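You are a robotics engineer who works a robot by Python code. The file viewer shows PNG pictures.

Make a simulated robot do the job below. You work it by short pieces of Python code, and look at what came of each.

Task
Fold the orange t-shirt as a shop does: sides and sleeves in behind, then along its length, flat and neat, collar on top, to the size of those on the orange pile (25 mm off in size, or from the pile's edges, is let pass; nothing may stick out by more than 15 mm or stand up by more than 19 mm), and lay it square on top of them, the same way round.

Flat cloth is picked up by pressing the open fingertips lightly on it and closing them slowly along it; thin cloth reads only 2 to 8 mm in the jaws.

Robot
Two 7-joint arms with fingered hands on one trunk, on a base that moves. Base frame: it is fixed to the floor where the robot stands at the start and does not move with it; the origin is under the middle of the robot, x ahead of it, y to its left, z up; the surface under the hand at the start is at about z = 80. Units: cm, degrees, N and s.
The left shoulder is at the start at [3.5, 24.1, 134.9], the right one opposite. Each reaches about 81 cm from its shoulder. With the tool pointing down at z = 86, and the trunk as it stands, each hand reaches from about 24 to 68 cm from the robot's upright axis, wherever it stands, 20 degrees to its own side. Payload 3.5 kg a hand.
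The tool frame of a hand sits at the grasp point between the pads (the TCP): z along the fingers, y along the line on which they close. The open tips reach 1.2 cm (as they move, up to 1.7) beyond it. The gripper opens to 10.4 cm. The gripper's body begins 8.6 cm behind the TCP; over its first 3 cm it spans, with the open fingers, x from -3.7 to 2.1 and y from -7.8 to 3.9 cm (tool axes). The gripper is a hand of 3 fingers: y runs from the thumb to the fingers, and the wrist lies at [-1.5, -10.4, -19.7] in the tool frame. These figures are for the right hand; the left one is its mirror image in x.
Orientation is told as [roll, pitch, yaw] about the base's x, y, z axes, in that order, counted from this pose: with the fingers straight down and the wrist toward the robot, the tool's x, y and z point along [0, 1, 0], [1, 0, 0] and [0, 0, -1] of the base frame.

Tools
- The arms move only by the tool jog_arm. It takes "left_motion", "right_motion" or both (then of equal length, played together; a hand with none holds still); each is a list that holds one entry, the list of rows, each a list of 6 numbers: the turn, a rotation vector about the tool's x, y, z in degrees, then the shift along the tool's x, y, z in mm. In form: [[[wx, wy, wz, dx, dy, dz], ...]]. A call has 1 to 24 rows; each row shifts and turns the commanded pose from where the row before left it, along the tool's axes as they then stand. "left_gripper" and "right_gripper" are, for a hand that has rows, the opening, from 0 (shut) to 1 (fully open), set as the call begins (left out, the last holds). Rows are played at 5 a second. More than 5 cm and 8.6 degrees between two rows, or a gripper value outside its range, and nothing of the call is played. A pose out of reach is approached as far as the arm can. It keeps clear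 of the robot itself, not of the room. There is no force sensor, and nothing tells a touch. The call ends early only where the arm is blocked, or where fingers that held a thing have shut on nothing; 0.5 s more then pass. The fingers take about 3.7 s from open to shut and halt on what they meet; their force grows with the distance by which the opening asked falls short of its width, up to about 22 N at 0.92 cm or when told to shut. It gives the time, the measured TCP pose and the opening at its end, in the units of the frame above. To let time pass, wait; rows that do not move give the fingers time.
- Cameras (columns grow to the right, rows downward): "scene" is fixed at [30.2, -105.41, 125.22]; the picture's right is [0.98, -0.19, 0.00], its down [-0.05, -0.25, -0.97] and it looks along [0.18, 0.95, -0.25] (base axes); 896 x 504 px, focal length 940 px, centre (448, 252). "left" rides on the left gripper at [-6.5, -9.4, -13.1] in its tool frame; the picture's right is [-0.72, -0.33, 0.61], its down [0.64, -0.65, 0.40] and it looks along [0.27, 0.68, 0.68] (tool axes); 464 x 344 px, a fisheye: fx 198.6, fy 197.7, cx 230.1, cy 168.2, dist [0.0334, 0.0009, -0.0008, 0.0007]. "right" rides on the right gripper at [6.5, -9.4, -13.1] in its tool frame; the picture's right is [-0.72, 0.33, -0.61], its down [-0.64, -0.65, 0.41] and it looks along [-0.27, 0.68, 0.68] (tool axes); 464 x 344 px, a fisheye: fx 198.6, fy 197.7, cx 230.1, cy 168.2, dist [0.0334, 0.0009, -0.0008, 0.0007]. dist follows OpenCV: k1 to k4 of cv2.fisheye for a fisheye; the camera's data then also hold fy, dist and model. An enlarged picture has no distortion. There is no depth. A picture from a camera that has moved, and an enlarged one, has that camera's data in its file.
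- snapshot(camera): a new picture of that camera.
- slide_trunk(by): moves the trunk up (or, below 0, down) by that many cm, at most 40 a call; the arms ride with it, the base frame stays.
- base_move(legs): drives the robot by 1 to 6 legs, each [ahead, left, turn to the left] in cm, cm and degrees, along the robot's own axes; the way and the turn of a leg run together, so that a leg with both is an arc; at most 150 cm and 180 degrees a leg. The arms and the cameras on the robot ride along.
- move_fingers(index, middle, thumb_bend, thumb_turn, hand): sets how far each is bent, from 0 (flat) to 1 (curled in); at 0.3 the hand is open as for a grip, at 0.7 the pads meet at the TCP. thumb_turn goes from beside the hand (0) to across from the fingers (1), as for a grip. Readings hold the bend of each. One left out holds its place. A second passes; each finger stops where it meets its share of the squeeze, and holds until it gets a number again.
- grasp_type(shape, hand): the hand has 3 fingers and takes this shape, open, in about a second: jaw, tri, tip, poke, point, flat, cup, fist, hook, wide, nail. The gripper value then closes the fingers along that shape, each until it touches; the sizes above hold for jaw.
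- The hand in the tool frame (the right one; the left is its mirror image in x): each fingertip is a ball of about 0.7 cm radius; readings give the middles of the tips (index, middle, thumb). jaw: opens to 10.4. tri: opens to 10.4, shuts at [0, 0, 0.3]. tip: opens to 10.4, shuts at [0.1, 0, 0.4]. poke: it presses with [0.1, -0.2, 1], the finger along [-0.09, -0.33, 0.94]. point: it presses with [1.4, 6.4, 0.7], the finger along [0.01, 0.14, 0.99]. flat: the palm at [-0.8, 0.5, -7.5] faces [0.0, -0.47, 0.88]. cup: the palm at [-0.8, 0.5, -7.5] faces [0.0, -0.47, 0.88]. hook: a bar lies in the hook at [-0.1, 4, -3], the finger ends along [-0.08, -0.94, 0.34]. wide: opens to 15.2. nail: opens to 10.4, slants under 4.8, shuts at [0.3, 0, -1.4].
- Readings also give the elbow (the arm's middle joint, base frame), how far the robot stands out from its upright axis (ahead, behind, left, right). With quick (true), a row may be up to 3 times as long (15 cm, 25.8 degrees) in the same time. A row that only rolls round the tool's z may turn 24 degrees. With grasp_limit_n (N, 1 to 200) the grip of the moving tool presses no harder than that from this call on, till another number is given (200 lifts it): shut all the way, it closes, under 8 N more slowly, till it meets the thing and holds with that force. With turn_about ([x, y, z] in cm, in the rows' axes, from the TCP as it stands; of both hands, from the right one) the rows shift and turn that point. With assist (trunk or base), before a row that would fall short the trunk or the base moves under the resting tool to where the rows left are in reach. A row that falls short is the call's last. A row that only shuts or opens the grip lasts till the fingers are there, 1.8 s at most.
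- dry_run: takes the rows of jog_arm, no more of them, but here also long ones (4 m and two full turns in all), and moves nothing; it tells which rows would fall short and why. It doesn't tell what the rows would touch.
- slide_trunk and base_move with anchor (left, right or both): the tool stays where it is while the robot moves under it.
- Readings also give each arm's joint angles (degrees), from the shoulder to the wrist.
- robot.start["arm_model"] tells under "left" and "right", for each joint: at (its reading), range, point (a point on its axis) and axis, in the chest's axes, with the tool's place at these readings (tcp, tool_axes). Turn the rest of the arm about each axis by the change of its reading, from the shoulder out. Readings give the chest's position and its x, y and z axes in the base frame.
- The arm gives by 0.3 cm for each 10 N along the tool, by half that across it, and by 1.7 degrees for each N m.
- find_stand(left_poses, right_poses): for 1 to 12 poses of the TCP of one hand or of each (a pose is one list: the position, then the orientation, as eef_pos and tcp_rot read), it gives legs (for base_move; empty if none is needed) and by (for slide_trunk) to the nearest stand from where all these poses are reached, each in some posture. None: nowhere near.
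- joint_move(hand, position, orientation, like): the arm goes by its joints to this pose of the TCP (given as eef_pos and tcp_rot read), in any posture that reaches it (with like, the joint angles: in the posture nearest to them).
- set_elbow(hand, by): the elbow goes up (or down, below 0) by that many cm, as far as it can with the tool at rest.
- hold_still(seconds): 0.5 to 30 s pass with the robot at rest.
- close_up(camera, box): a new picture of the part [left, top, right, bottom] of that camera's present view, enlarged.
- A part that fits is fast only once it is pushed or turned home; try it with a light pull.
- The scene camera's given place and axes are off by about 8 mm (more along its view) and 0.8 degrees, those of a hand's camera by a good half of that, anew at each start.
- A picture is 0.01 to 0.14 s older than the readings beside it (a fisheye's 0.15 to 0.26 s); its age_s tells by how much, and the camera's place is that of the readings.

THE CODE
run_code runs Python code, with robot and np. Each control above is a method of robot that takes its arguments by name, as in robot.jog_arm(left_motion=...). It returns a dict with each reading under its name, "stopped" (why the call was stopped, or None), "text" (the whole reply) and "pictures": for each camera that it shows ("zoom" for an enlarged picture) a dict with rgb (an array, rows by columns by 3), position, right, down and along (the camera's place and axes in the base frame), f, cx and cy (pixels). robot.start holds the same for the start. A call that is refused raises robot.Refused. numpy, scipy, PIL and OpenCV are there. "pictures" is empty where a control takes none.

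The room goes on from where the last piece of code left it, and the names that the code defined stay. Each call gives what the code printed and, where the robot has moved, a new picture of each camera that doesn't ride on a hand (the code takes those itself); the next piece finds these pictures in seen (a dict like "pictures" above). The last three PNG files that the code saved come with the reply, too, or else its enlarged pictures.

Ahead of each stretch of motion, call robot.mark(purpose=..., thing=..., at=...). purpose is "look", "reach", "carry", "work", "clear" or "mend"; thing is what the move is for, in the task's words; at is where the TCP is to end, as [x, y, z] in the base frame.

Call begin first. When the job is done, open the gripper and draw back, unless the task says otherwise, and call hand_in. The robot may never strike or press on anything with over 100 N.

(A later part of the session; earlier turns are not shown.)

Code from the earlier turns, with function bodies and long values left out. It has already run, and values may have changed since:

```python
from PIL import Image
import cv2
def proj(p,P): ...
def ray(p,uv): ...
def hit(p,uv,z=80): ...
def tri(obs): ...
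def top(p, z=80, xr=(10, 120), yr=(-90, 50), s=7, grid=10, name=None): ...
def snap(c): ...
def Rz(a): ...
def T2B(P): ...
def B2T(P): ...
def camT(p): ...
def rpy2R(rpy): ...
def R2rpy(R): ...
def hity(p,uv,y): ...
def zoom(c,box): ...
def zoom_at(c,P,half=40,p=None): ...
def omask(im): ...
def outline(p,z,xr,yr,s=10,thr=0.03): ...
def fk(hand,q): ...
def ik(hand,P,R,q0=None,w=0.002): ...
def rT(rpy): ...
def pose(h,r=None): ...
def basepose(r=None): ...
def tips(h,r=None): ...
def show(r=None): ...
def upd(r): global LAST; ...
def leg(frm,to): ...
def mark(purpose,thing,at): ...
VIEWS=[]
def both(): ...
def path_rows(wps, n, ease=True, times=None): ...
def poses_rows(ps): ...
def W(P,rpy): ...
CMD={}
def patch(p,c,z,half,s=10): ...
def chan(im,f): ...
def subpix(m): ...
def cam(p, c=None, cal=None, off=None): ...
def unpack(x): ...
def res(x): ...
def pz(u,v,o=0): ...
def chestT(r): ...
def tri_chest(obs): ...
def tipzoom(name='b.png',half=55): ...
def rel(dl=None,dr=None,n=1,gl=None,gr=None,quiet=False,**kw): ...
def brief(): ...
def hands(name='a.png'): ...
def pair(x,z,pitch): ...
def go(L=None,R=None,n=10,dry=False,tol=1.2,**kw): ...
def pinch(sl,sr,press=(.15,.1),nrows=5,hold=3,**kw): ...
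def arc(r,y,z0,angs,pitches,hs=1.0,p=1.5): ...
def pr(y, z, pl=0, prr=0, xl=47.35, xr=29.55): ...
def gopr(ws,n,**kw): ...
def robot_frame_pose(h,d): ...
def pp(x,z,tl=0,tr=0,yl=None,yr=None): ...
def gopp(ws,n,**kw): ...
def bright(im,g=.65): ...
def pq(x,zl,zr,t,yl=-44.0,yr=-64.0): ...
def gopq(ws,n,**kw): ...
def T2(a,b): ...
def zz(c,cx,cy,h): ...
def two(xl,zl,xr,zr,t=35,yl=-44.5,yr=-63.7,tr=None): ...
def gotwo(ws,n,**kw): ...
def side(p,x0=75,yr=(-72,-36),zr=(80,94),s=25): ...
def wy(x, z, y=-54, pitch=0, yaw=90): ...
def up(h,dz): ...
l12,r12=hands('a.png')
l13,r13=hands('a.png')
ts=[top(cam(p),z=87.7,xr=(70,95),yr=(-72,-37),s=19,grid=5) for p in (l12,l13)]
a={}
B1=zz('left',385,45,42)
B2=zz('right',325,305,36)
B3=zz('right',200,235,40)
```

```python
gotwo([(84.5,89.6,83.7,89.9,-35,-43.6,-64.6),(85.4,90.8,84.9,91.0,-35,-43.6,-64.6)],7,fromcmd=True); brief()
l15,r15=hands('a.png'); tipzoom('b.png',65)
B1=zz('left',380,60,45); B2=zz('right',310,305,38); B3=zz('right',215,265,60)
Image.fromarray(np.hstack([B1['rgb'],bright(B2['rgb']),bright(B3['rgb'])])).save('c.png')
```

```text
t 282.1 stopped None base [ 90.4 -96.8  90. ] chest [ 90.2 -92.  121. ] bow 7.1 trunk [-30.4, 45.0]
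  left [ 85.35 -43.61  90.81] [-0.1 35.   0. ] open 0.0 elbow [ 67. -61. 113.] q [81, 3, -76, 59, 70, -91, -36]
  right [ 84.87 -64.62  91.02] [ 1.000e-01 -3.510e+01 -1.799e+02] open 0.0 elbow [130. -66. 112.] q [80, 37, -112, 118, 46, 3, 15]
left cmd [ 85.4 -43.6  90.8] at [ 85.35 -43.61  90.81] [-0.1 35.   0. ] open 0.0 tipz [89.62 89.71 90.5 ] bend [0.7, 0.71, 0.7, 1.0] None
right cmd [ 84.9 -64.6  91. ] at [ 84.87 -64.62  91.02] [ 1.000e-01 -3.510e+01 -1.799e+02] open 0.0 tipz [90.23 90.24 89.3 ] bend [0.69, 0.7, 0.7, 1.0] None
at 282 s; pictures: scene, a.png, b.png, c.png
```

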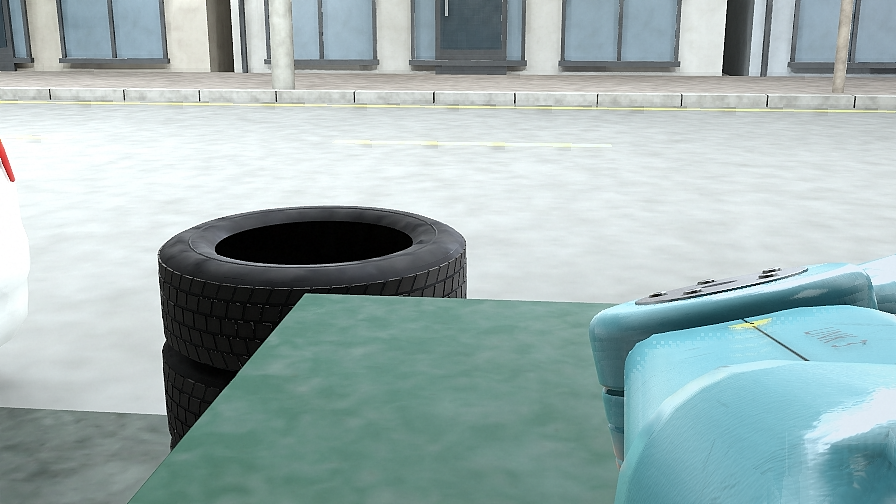

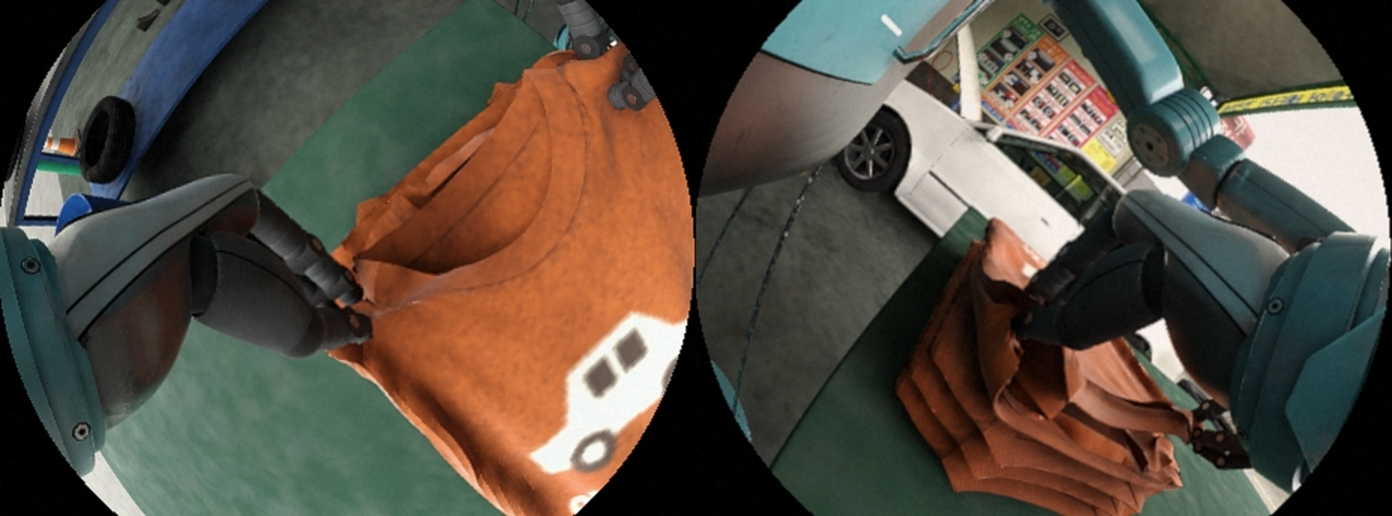

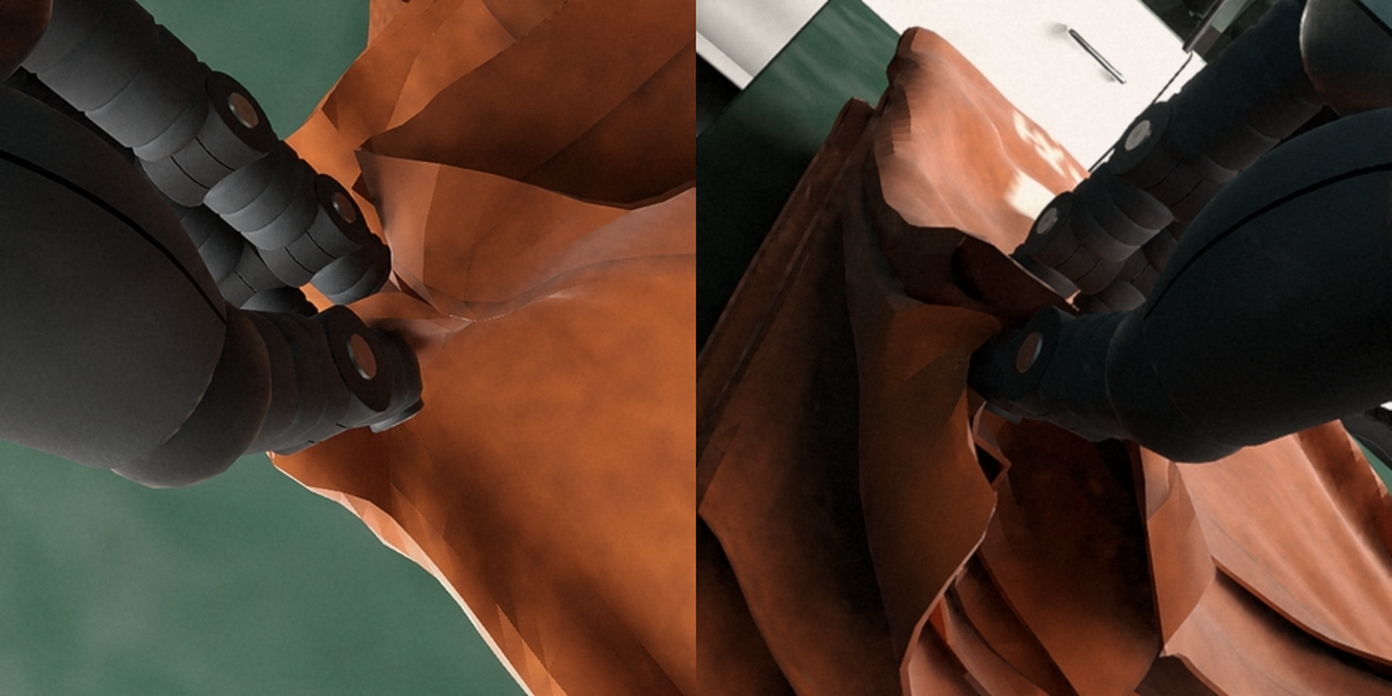

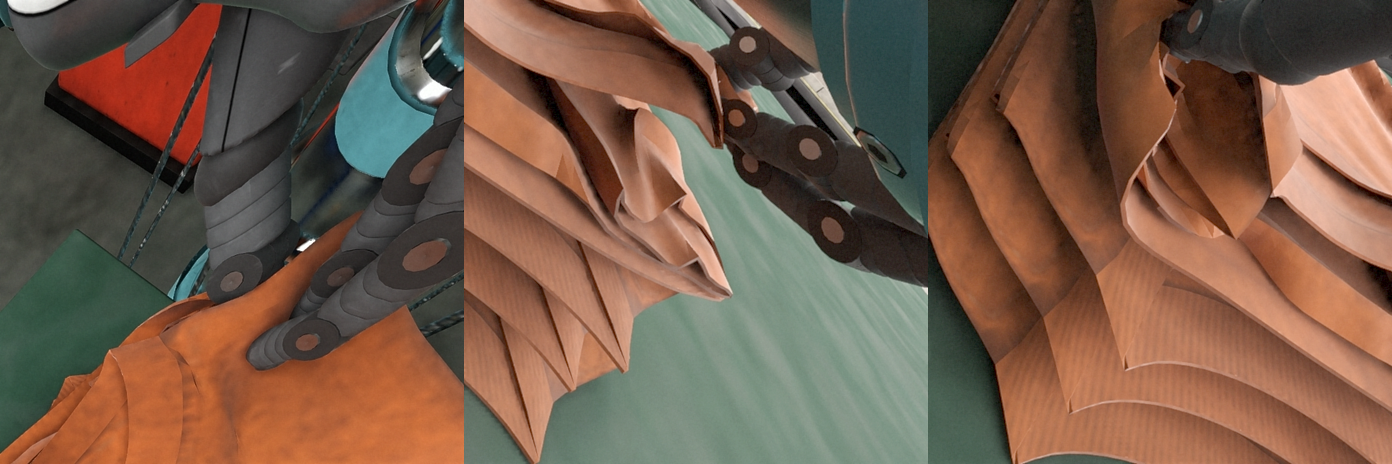

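```python
B2=zz('right',305,305,24); B3=zz('right',270,300,40); B4=zz('left',270,150,45)
Image.fromarray(np.hstack([B2['rgb'],B3['rgb'],B4['rgb']])).save('a.png')
b2=cam(B2)
Image.fromarray(B2['rgb']).resize((928,928),Image.LANCZOS).save('b.png')
im=cv2.resize(B2['rgb'],(928,928),interpolation=cv2.INTER_CUBIC)
for z,col in ((86.5,(0,255,255)),):
    for x in (82,84,86,88,90):
        uv=proj(b2,[[x,y,z] for y in np.arange(-52,-39.9,1)])*2; cv2.polylines(im,[uv.astype(np.int32)],False,col,1); cv2.putText(im,str(x),tuple(uv[-1].astype(int)),0,.6,col,2)
    for y in (-40,-44,-48,-52):
        uv=proj(b2,[[x,y,z] for x in np.arange(82,90.1,1)])*2; cv2.polylines(im,[uv.astype(np.int32)],False,col,1); cv2.putText(im,str(y),tuple(uv[-1].astype(int)+[-30,25]),0,.6,(255,255,0),2)
uv=proj(b2,[[85,-44,z] for z in (86.5,87.5,88.5,89.5)])*2
for u in uv: cv2.circle(im,tuple(u.astype(int)),4,(255,255,255),-1)
Image.fromarray(im).save('b.png'); print(b2['position'])
```

```text
[100.96627318 -71.24148661  96.68924297]
at 282 s; pictures: a.png, b.png
```

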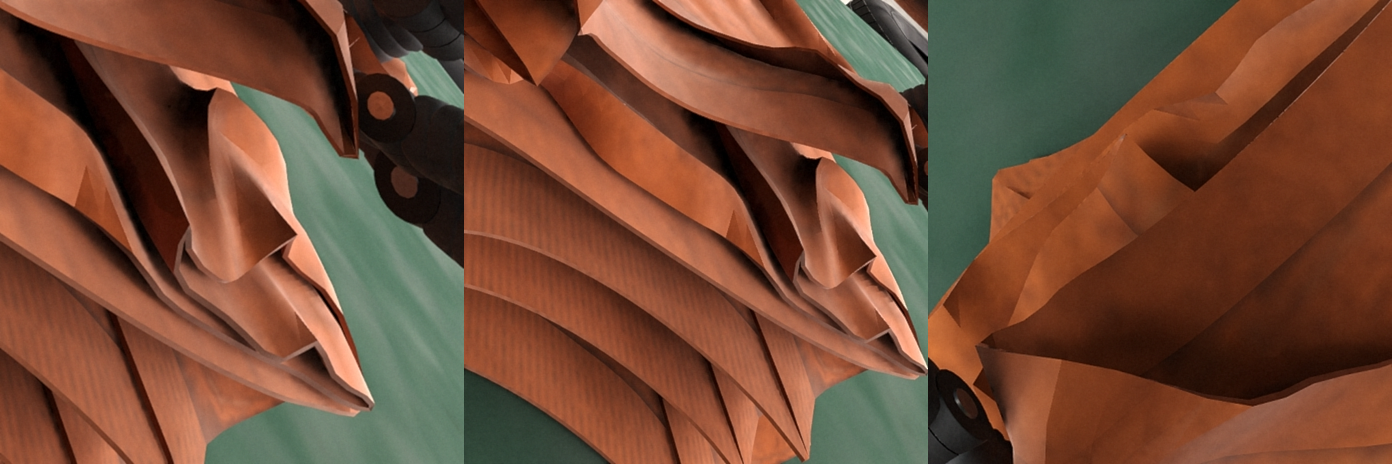

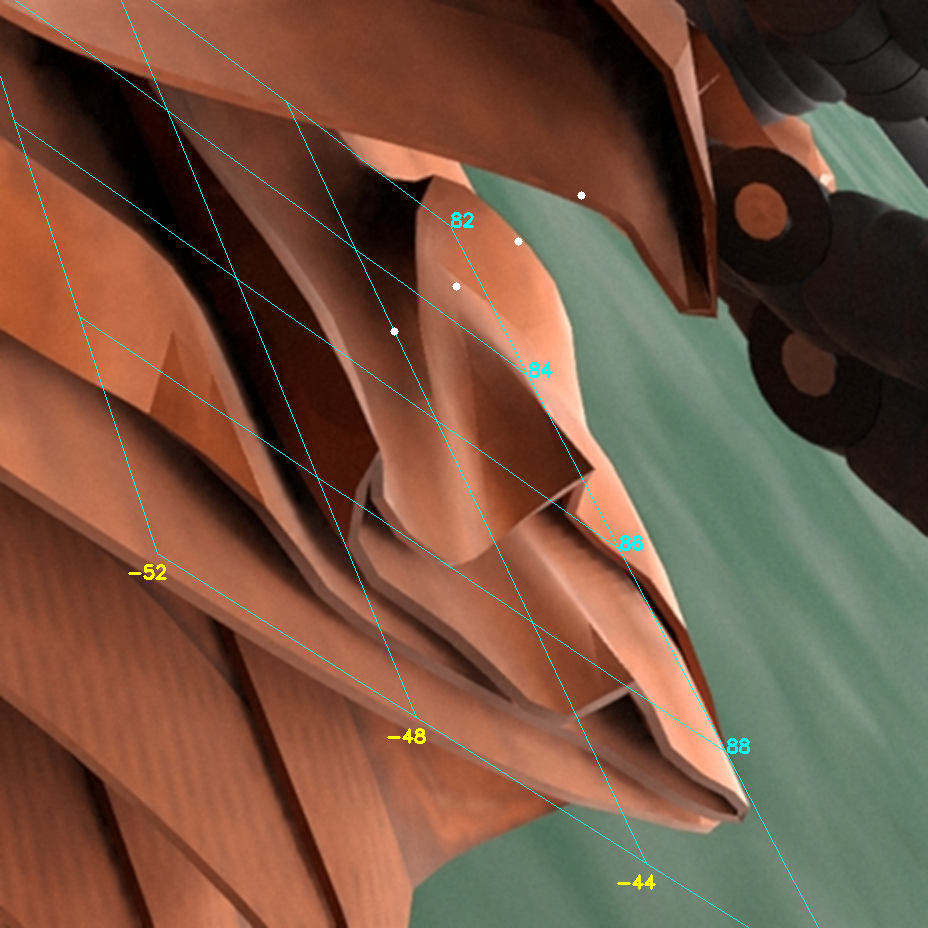

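```python
mark('work','shoulders of the orange t-shirt, drawn over the hem',[87.8,-54,88.5])
gotwo([(85.3,88.5,85.1,90.4,-35,-43.6,-64.6),(85.6,87.95,85.4,90.2,-35,-43.6,-64.6),(86.9,87.9,86.4,89.8,-35,-43.6,-64.6)],9,fromcmd=True); brief()
l16,r16=hands('a.png')
B2=zz('right',315,300,30); B3=zz('right',215,255,60); B4=zz('right',190,170,45)
Image.fromarray(np.hstack([B2['rgb'],bright(B3['rgb']),bright(B4['rgb'])])).save('b.png')
ts=[top(cam(p),z=87.7,xr=(62,95),yr=(-72,-37),s=19,grid=5) for p in (l15,l16)]
Image.fromarray(np.hstack(ts)).save('c.png')
```

```text
t 284.3 stopped None base [ 90.4 -96.7  90. ] chest [ 90.2 -92.  121. ] bow 7.1 trunk [-30.4, 45.0]
  left [ 86.79 -43.61  87.91] [-0.  35.1  0.1] open 0.0 elbow [ 69. -61. 112.] q [79, 0, -79, 53, 70, -87, -38]
  right [ 86.29 -64.6   89.81] [   0.   -35.1 -179.9] open 0.0 elbow [131. -66. 112.] q [81, 39, -115, 118, 44, 6, 15]
left cmd [ 86.9 -43.6  87.9] at [ 86.79 -43.61  87.91] [-0.  35.1  0.1] open 0.0 tipz [86.72 86.81 87.6 ] bend [0.7, 0.71, 0.7, 1.0] None
right cmd [ 86.4 -64.6  89.8] at [ 86.29 -64.6   89.81] [   0.   -35.1 -179.9] open 0.0 tipz [89.02 89.04 88.09] bend [0.69, 0.7, 0.7, 1.0] None
at 284 s; pictures: scene, a.png, b.png, c.png
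```

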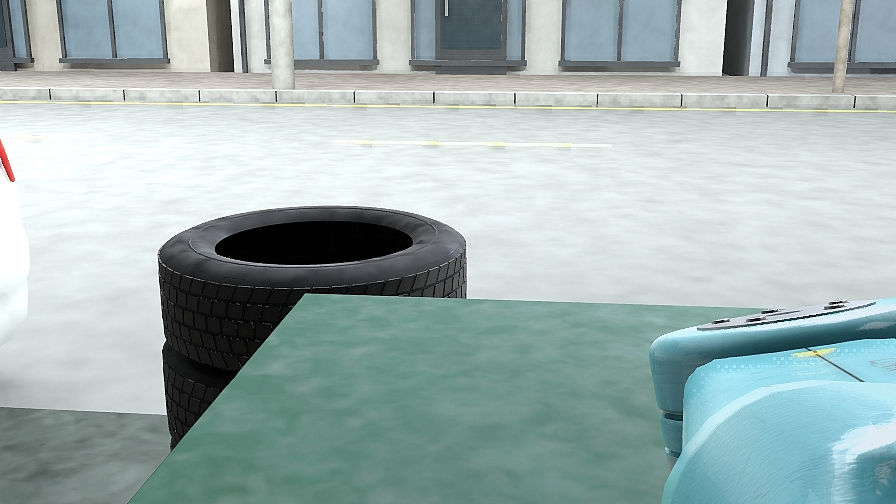

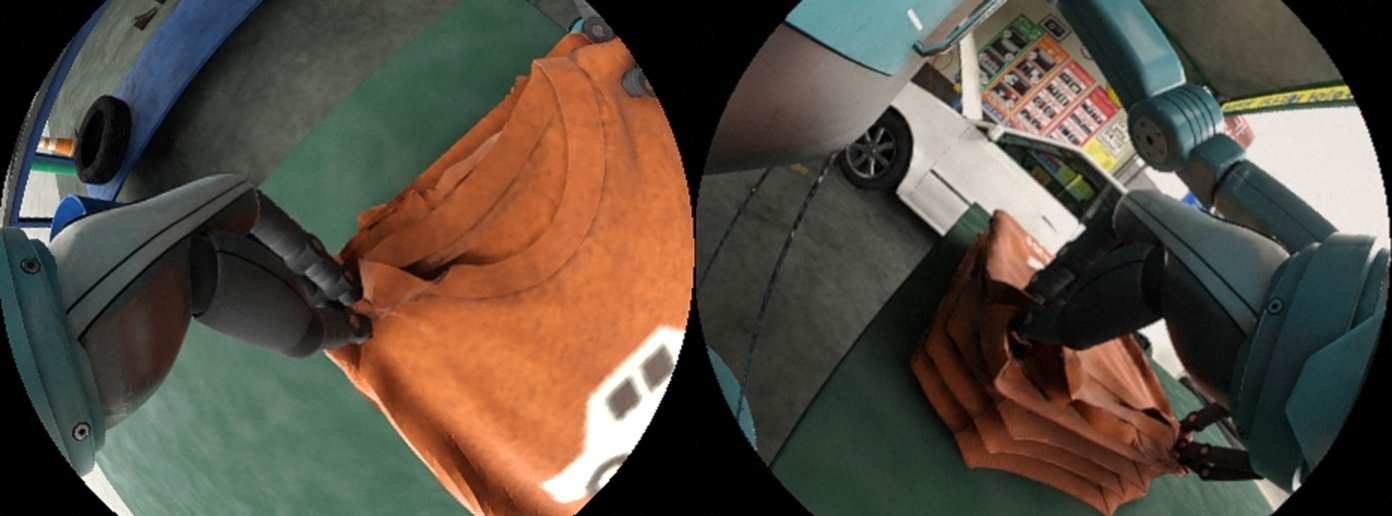

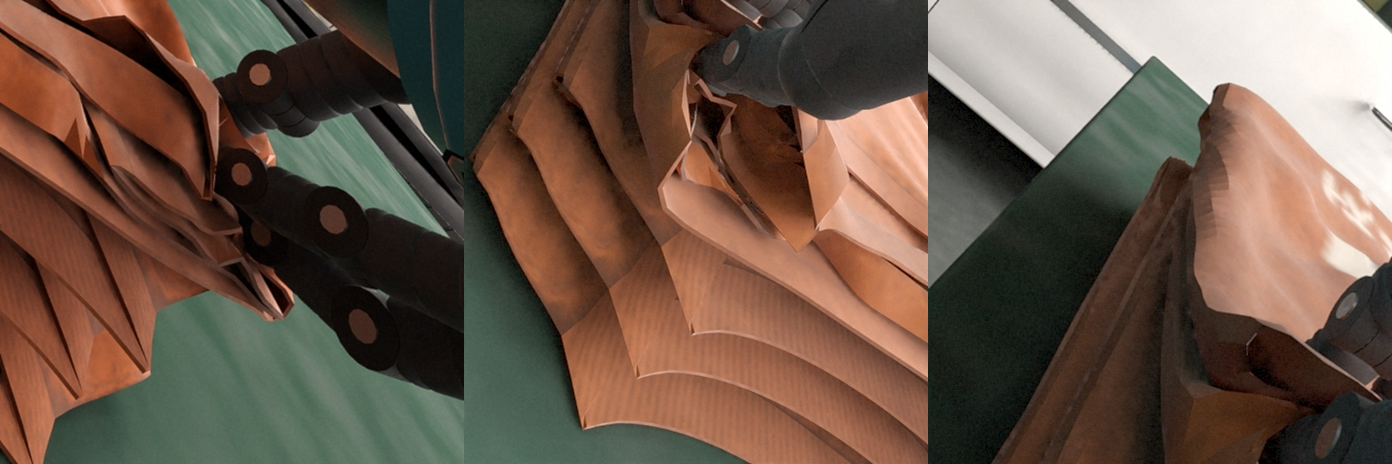

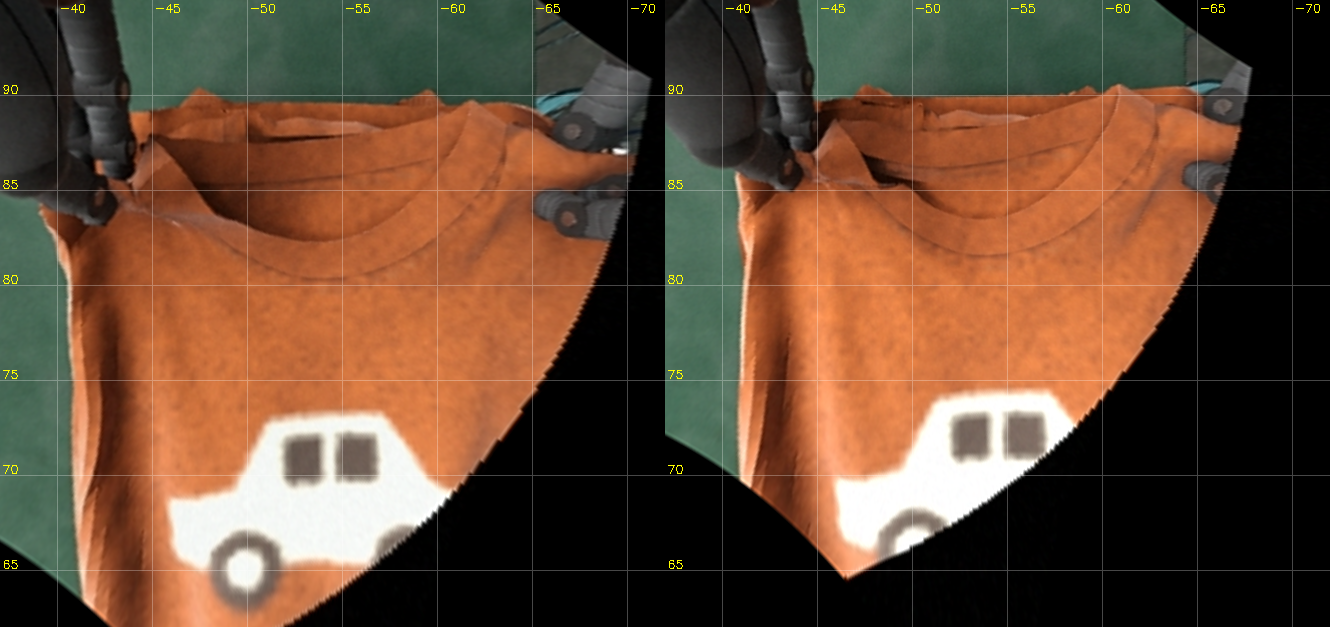

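```python
gotwo([(86.9,87.95,86.5,88.55,-35,-43.6,-64.6)],3,fromcmd=True); brief()
mark('clear','orange t-shirt',[90,-54,96])
gotwo([(86.9,88.3,86.5,88.7,-35,-43.6,-64.6),(86.9,89.6,86.6,89.55,-35,-43.6,-64.6),(89.3,89.9,89.3,89.8,-35,-43.6,-64.6),(90,95,90,95,-35,-43.6,-64.6)],17,gl=.28,gr=.28,times=[0,2,8,12,17],ease=False,fromcmd=True,grasp_limit_n=200); brief()
l17,r17=hands('a.png')
B2=zz('right',280,300,40); B3=zz('right',205,265,60); B4=zz('right',195,195,45)
Image.fromarray(np.hstack([B2['rgb'],bright(B3['rgb']),bright(B4['rgb'])])).save('b.png')
ts=[top(cam(p),z=87.7,xr=(52,95),yr=(-72,-37),s=18,grid=5) for p in (l17,r17)]
Image.fromarray(np.hstack(ts)).save('c.png')
```

```text
t 285.2 stopped None base [ 90.4 -96.8  90. ] chest [ 90.2 -92.  121. ] bow 7.1 trunk [-30.4, 45.0]
  left [ 86.78 -43.62  87.9 ] [-0.  35.1  0.1] open 0.0 elbow [ 69. -61. 112.] q [79, 0, -79, 53, 70, -87, -38]
  right [ 86.38 -64.64  88.63] [   0.   -35.2 -179.8] open 0.0 elbow [131. -66. 112.] q [79, 38, -116, 116, 44, 7, 14]
left cmd [ 86.9  -43.6   87.95] at [ 86.78 -43.62  87.9 ] [-0.  35.1  0.1] open 0.0 tipz [86.71 86.8  87.59] bend [0.7, 0.71, 0.7, 1.0] None
right cmd [ 86.5  -64.6   88.55] at [ 86.38 -64.64  88.63] [   0.   -35.2 -179.8] open 0.0 tipz [87.84 87.86 86.9 ] bend [0.69, 0.7, 0.7, 1.0] None
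t 289.2 stopped None base [ 90.4 -96.8  90. ] chest [ 90.2 -92.  120.9] bow 7.2 trunk [-30.4, 45.0]
  left [ 89.89 -43.62  95.01] [-0.  35.   0.1] open 4.42 elbow [ 72. -60. 117.] q [90, -5, -83, 51, 80, -90, -35]
  right [ 89.99 -64.64  95.06] [ 1.000e-01 -3.500e+01 -1.799e+02] open 4.32 elbow [134. -67. 119.] q [96, 46, -123, 126, 44, 9, 22]
left cmd [ 90.  -43.6  95. ] at [ 89.89 -43.62  95.01] [-0.  35.   0.1] open 4.42 tipz [92.37 92.29 95.77] bend [0.54, 0.54, 0.53, 1.0] None
right cmd [ 90.  -64.6  95. ] at [ 89.99 -64.64  95.06] [ 1.000e-01 -3.500e+01 -1.799e+02] open 4.32 tipz [95.63 95.71 92.42] bend [0.54, 0.54, 0.54, 1.0] None
at 289 s; pictures: scene, a.png, b.png, c.png
```

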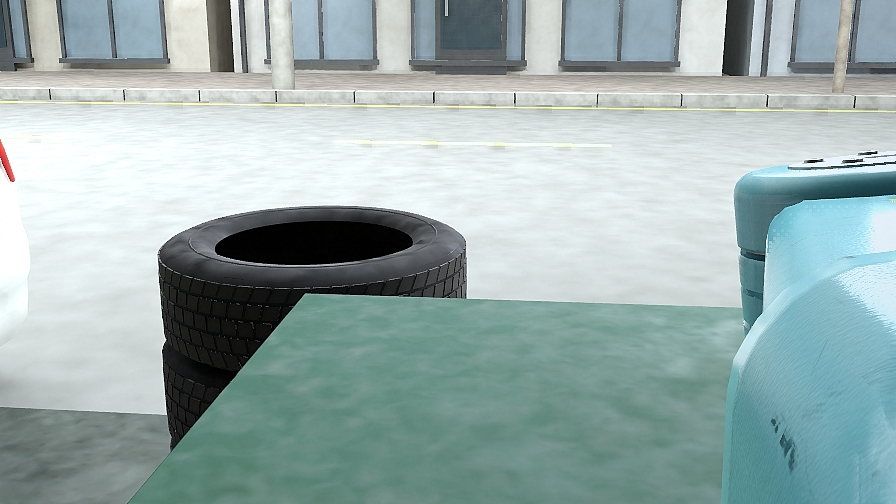

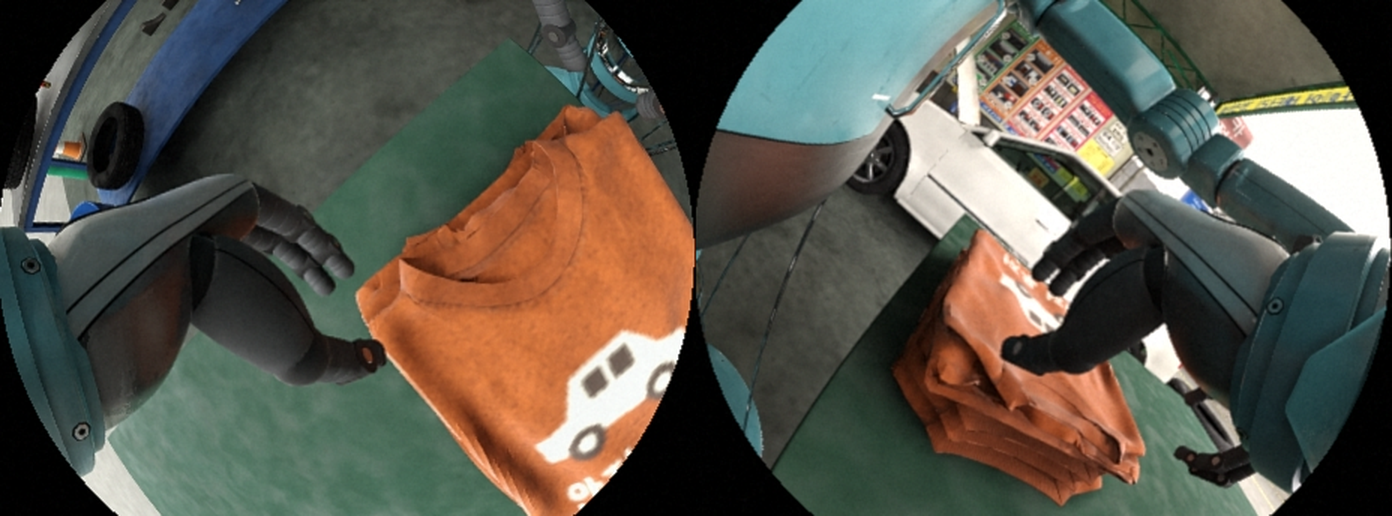

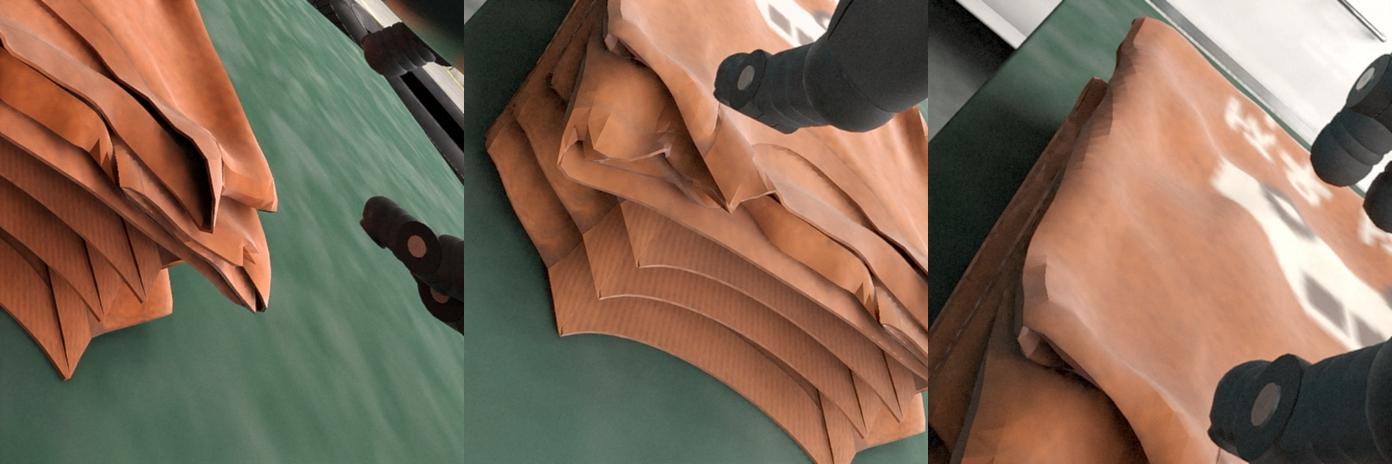

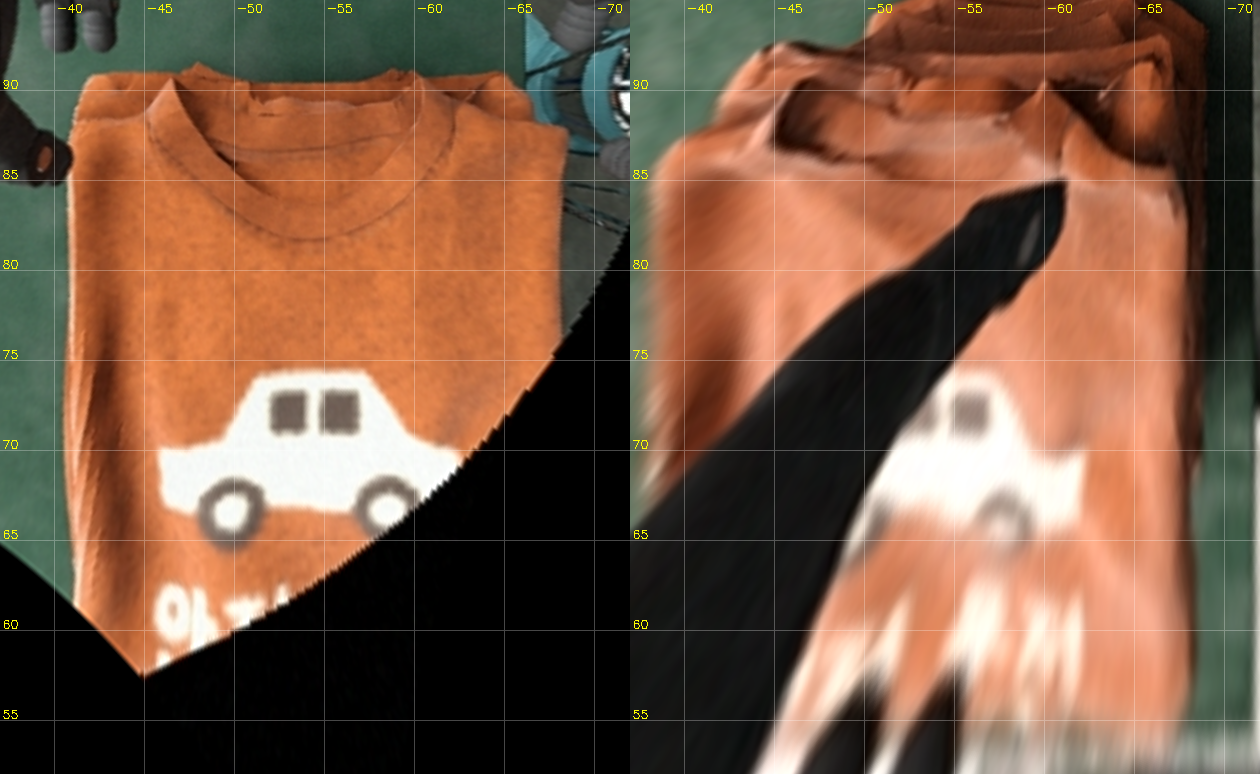

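```python
A1=zz('left',262,190,40); A2=zz('left',380,95,36); A3=zz('right',180,240,36); A4=zz('right',275,300,36)
Image.fromarray(np.hstack([A2['rgb'],bright(A3['rgb'])])).resize((1392,696),Image.LANCZOS).save('a.png')
Image.fromarray(np.hstack([A1['rgb'],A4['rgb']])).resize((1392,696),Image.LANCZOS).save('b.png')
c=top(cam(VIEWS[1]),z=80.3,xr=(20,102),yr=(-35,20),s=9,grid=5); d=top(cam(VIEWS[4]),z=80.3,xr=(20,102),yr=(5,60),s=9,grid=5)
Image.fromarray(np.hstack([d,c])).save('c.png')
```

```text
at 289 s; pictures: a.png, b.png, c.png
```

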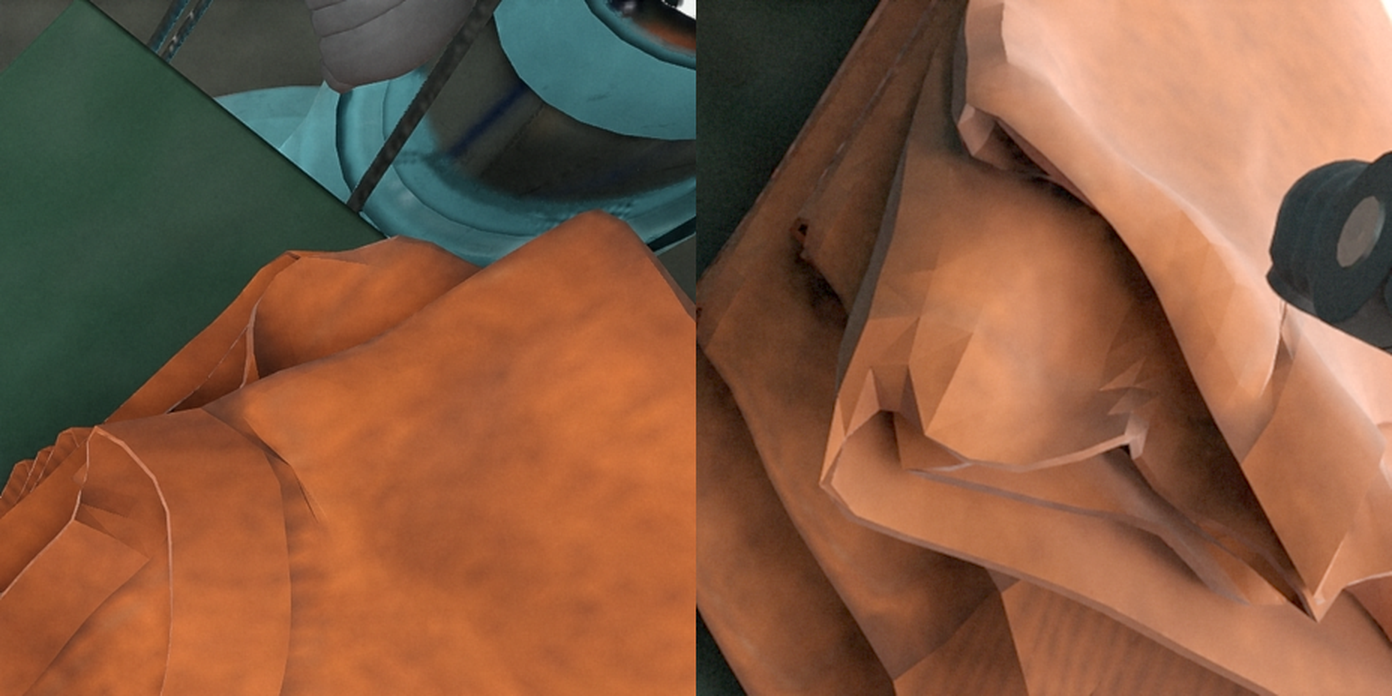

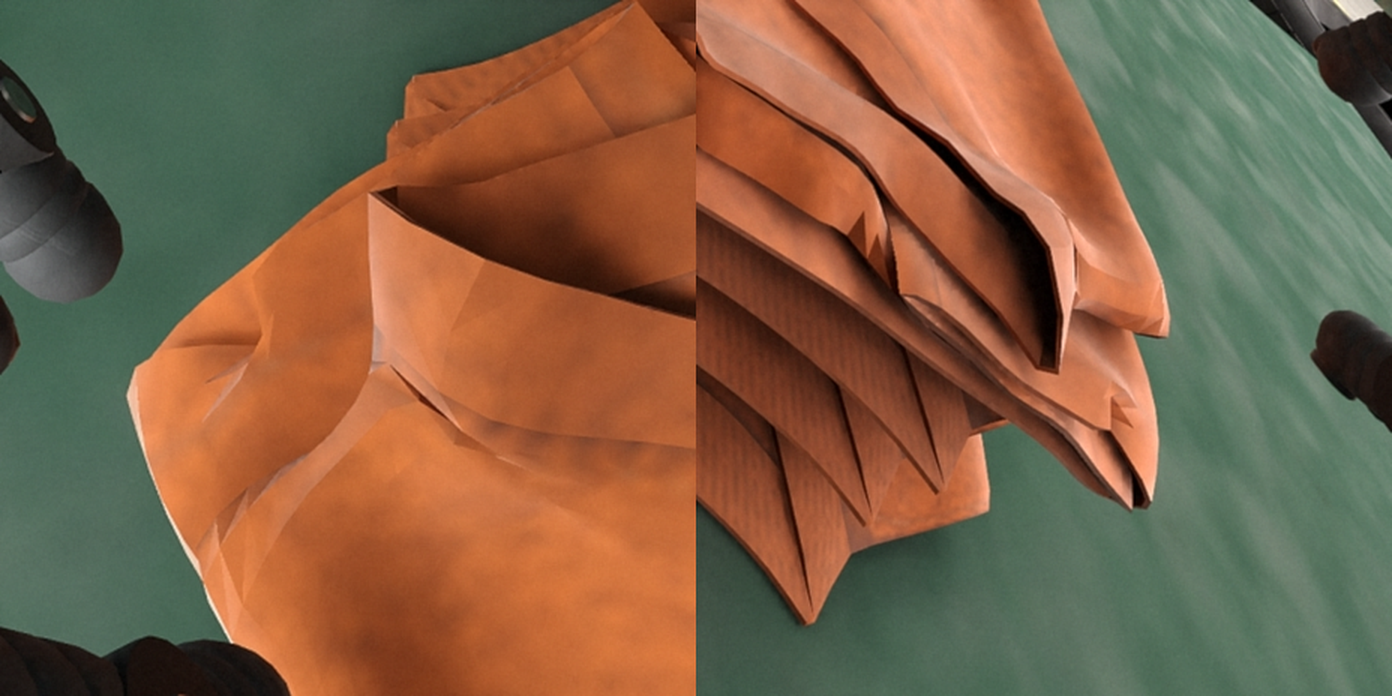

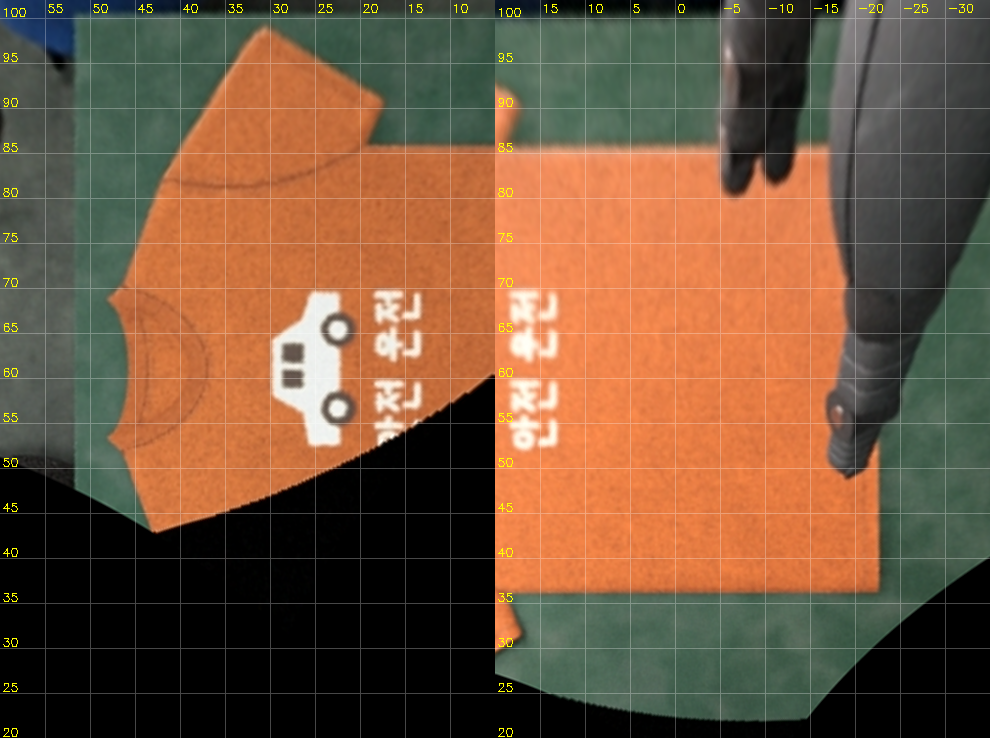

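```python
a1,a2,a3,a4=[cam(z) for z in (A1,A2,A3,A4)]
def q(u,v,second=False): return ((u-(696 if second else 0))/1.5,v/1.5)
for n,o in [('R shoulder',[(a2,q(600,212)),(a3,q(968,108,1))]),('R tip',[(a2,q(97,428)),(a3,q(1315,615,1))]),('R neck',[(a2,q(207,408)),(a3,q(1243,455,1))]),('R hem corner',[(a2,q(292,252)),(a3,q(825,483,1))]),('R flap kink',[(a2,q(250,335)),(a3,q(1135,425,1))]),
 ('L shoulder',[(a1,q(205,575)),(a4,q(1167,335,1))]),('L tip',[(a1,q(370,193)),(a4,q(1058,372,1))]),('L neck',[(a1,q(380,365)),(a4,q(1075,260,1))]),('L hem',[(a1,q(137,368)),(a4,q(1145,507,1))])]:
    X,e=tri(o); print(n,X.round(2),np.round(e,2))
def sweep(pa,pb,xr,yr,zs=np.arange(85.5,90.6,.1),s=8,win=21):
    ca,cb=cam(pa),cam(pb); best=None
    cs=[]
    for z in zs:
        A=top(ca,z=z,xr=xr,yr=yr,s=s,grid=0).astype(np.float32).sum(2); B=top(cb,z=z,xr=xr,yr=yr,s=s,grid=0).astype(np.float32).sum(2)
        A=np.log(A+20);B=np.log(B+20); A-=cv2.GaussianBlur(A,(0,0),6);B-=cv2.GaussianBlur(B,(0,0),6)
        f=lambda M:cv2.blur(M,(win,win))
        cs.append(f(A*B)/np.sqrt(f(A*A)*f(B*B)+1e-9))
    cs=np.array(cs); return zs[cs.argmax(0)],cs.max(0)
ts=[top(cam(p),z=89,xr=(52,95),yr=(-72,-37),s=18,grid=5) for p in (l17,r17)]
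Image.fromarray(np.hstack(ts)).save('c.png')
```

```text
R shoulder [ 87.83 -67.4   88.97] [0.04 0.04]
R tip [ 90.68 -60.17  87.91] [0.16 0.16]
R neck [ 89.44 -61.73  88.21] [0.04 0.04]
R hem corner [ 90.96 -66.16  85.91] [0.07 0.07]
R flap kink [ 90.01 -63.33  88.04] [0.05 0.05]
L shoulder [ 88.05 -41.26  88.33] [0.2 0.2]
L tip [ 90.65 -46.5   87.82] [0.1 0.1]
L neck [ 88.59 -45.43  88.76] [0.15 0.15]
L hem [ 90.91 -41.73  86.33] [0.13 0.13]
at 289 s; pictures: c.png
```

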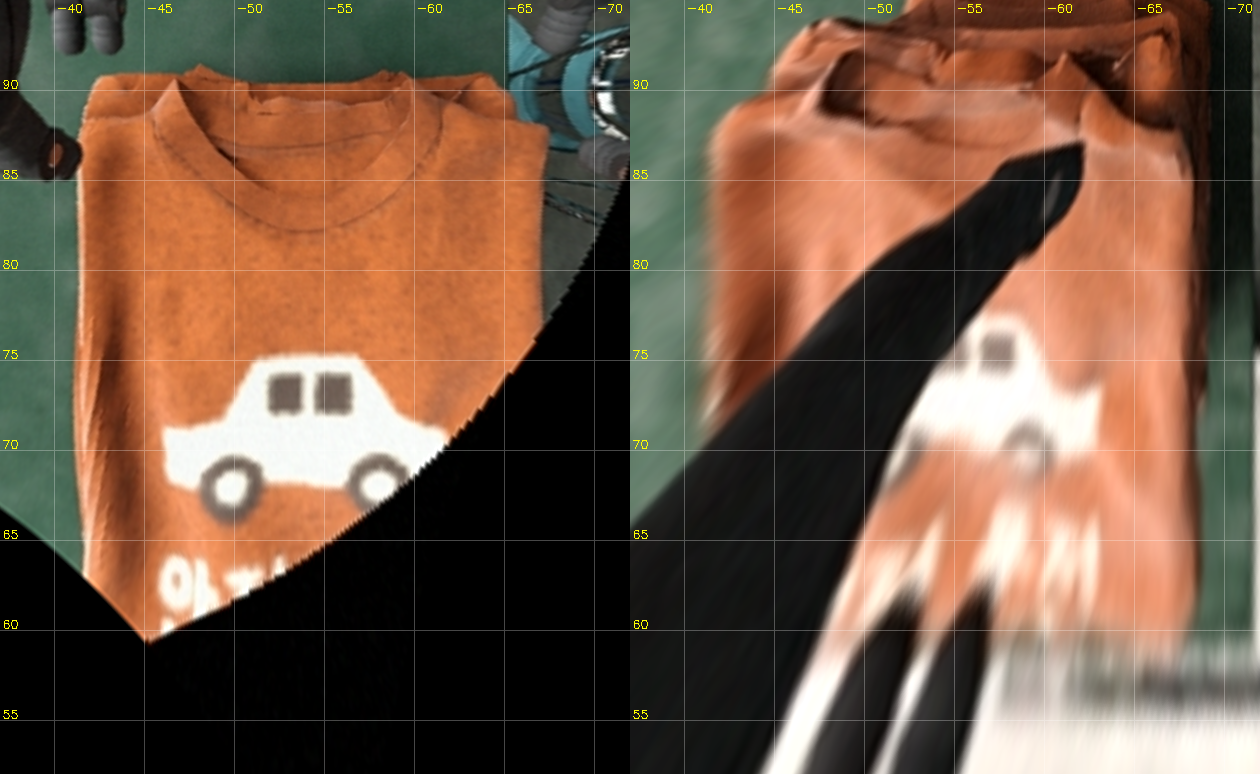

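```python
mark('mend','shoulders of the orange t-shirt, to cover the hem',[86.2,-54,89.9])
YA,YB=-43.1,-65.9
gotwo([(89.3,90.6,89.2,90.8,-35,YA,YB),(88.2,89.85,88.0,90.05,-35,YA,YB),(86.2,89.85,85.9,90.05,-35,YA,YB)],11,times=[0,4,6,11]); brief()
print(tips('left').round(2),tips('right').round(2))
l18,r18=hands('a.png'); tipzoom('b.png',55)
B1=zz('left',385,50,42); B2=zz('right',320,305,36); B3=zz('right',205,235,40)
Image.fromarray(np.hstack([B1['rgb'],bright(B2['rgb']),bright(B3['rgb'])])).save('c.png')
```

```text
t 291.8 stopped None base [ 90.4 -96.7  90. ] chest [ 90.2 -92.  121. ] bow 7.1 trunk [-30.4, 45.0]
  left [ 86.23 -43.05  89.86] [-0.  35.   0.1] open 4.42 elbow [ 69. -60. 114.] q [85, 1, -86, 54, 79, -84, -37]
  right [ 85.9  -65.88  90.  ] [  0.  -35.1 179.7] open 4.32 elbow [131. -67. 111.] q [76, 40, -111, 120, 42, 2, 15]
left cmd [ 86.2  -43.1   89.85] at [ 86.23 -43.05  89.86] [-0.  35.   0.1] open 4.42 tipz [87.15 87.14 90.62] bend [0.54, 0.54, 0.53, 1.0] None
right cmd [ 85.9  -65.9   90.05] at [ 85.9  -65.88  90.  ] [  0.  -35.1 179.7] open 4.32 tipz [90.57 90.66 87.36] bend [0.54, 0.54, 0.54, 1.0] None
[[ 88.42 -43.69  87.85]
 [ 88.37 -41.93  87.84]
 [ 83.59 -43.06  91.32]] [[ 83.43 -66.48  91.27]
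 [ 83.3  -64.75  91.36]
 [ 88.22 -65.93  88.06]]
at 293 s; pictures: scene, a.png, b.png, c.png
```

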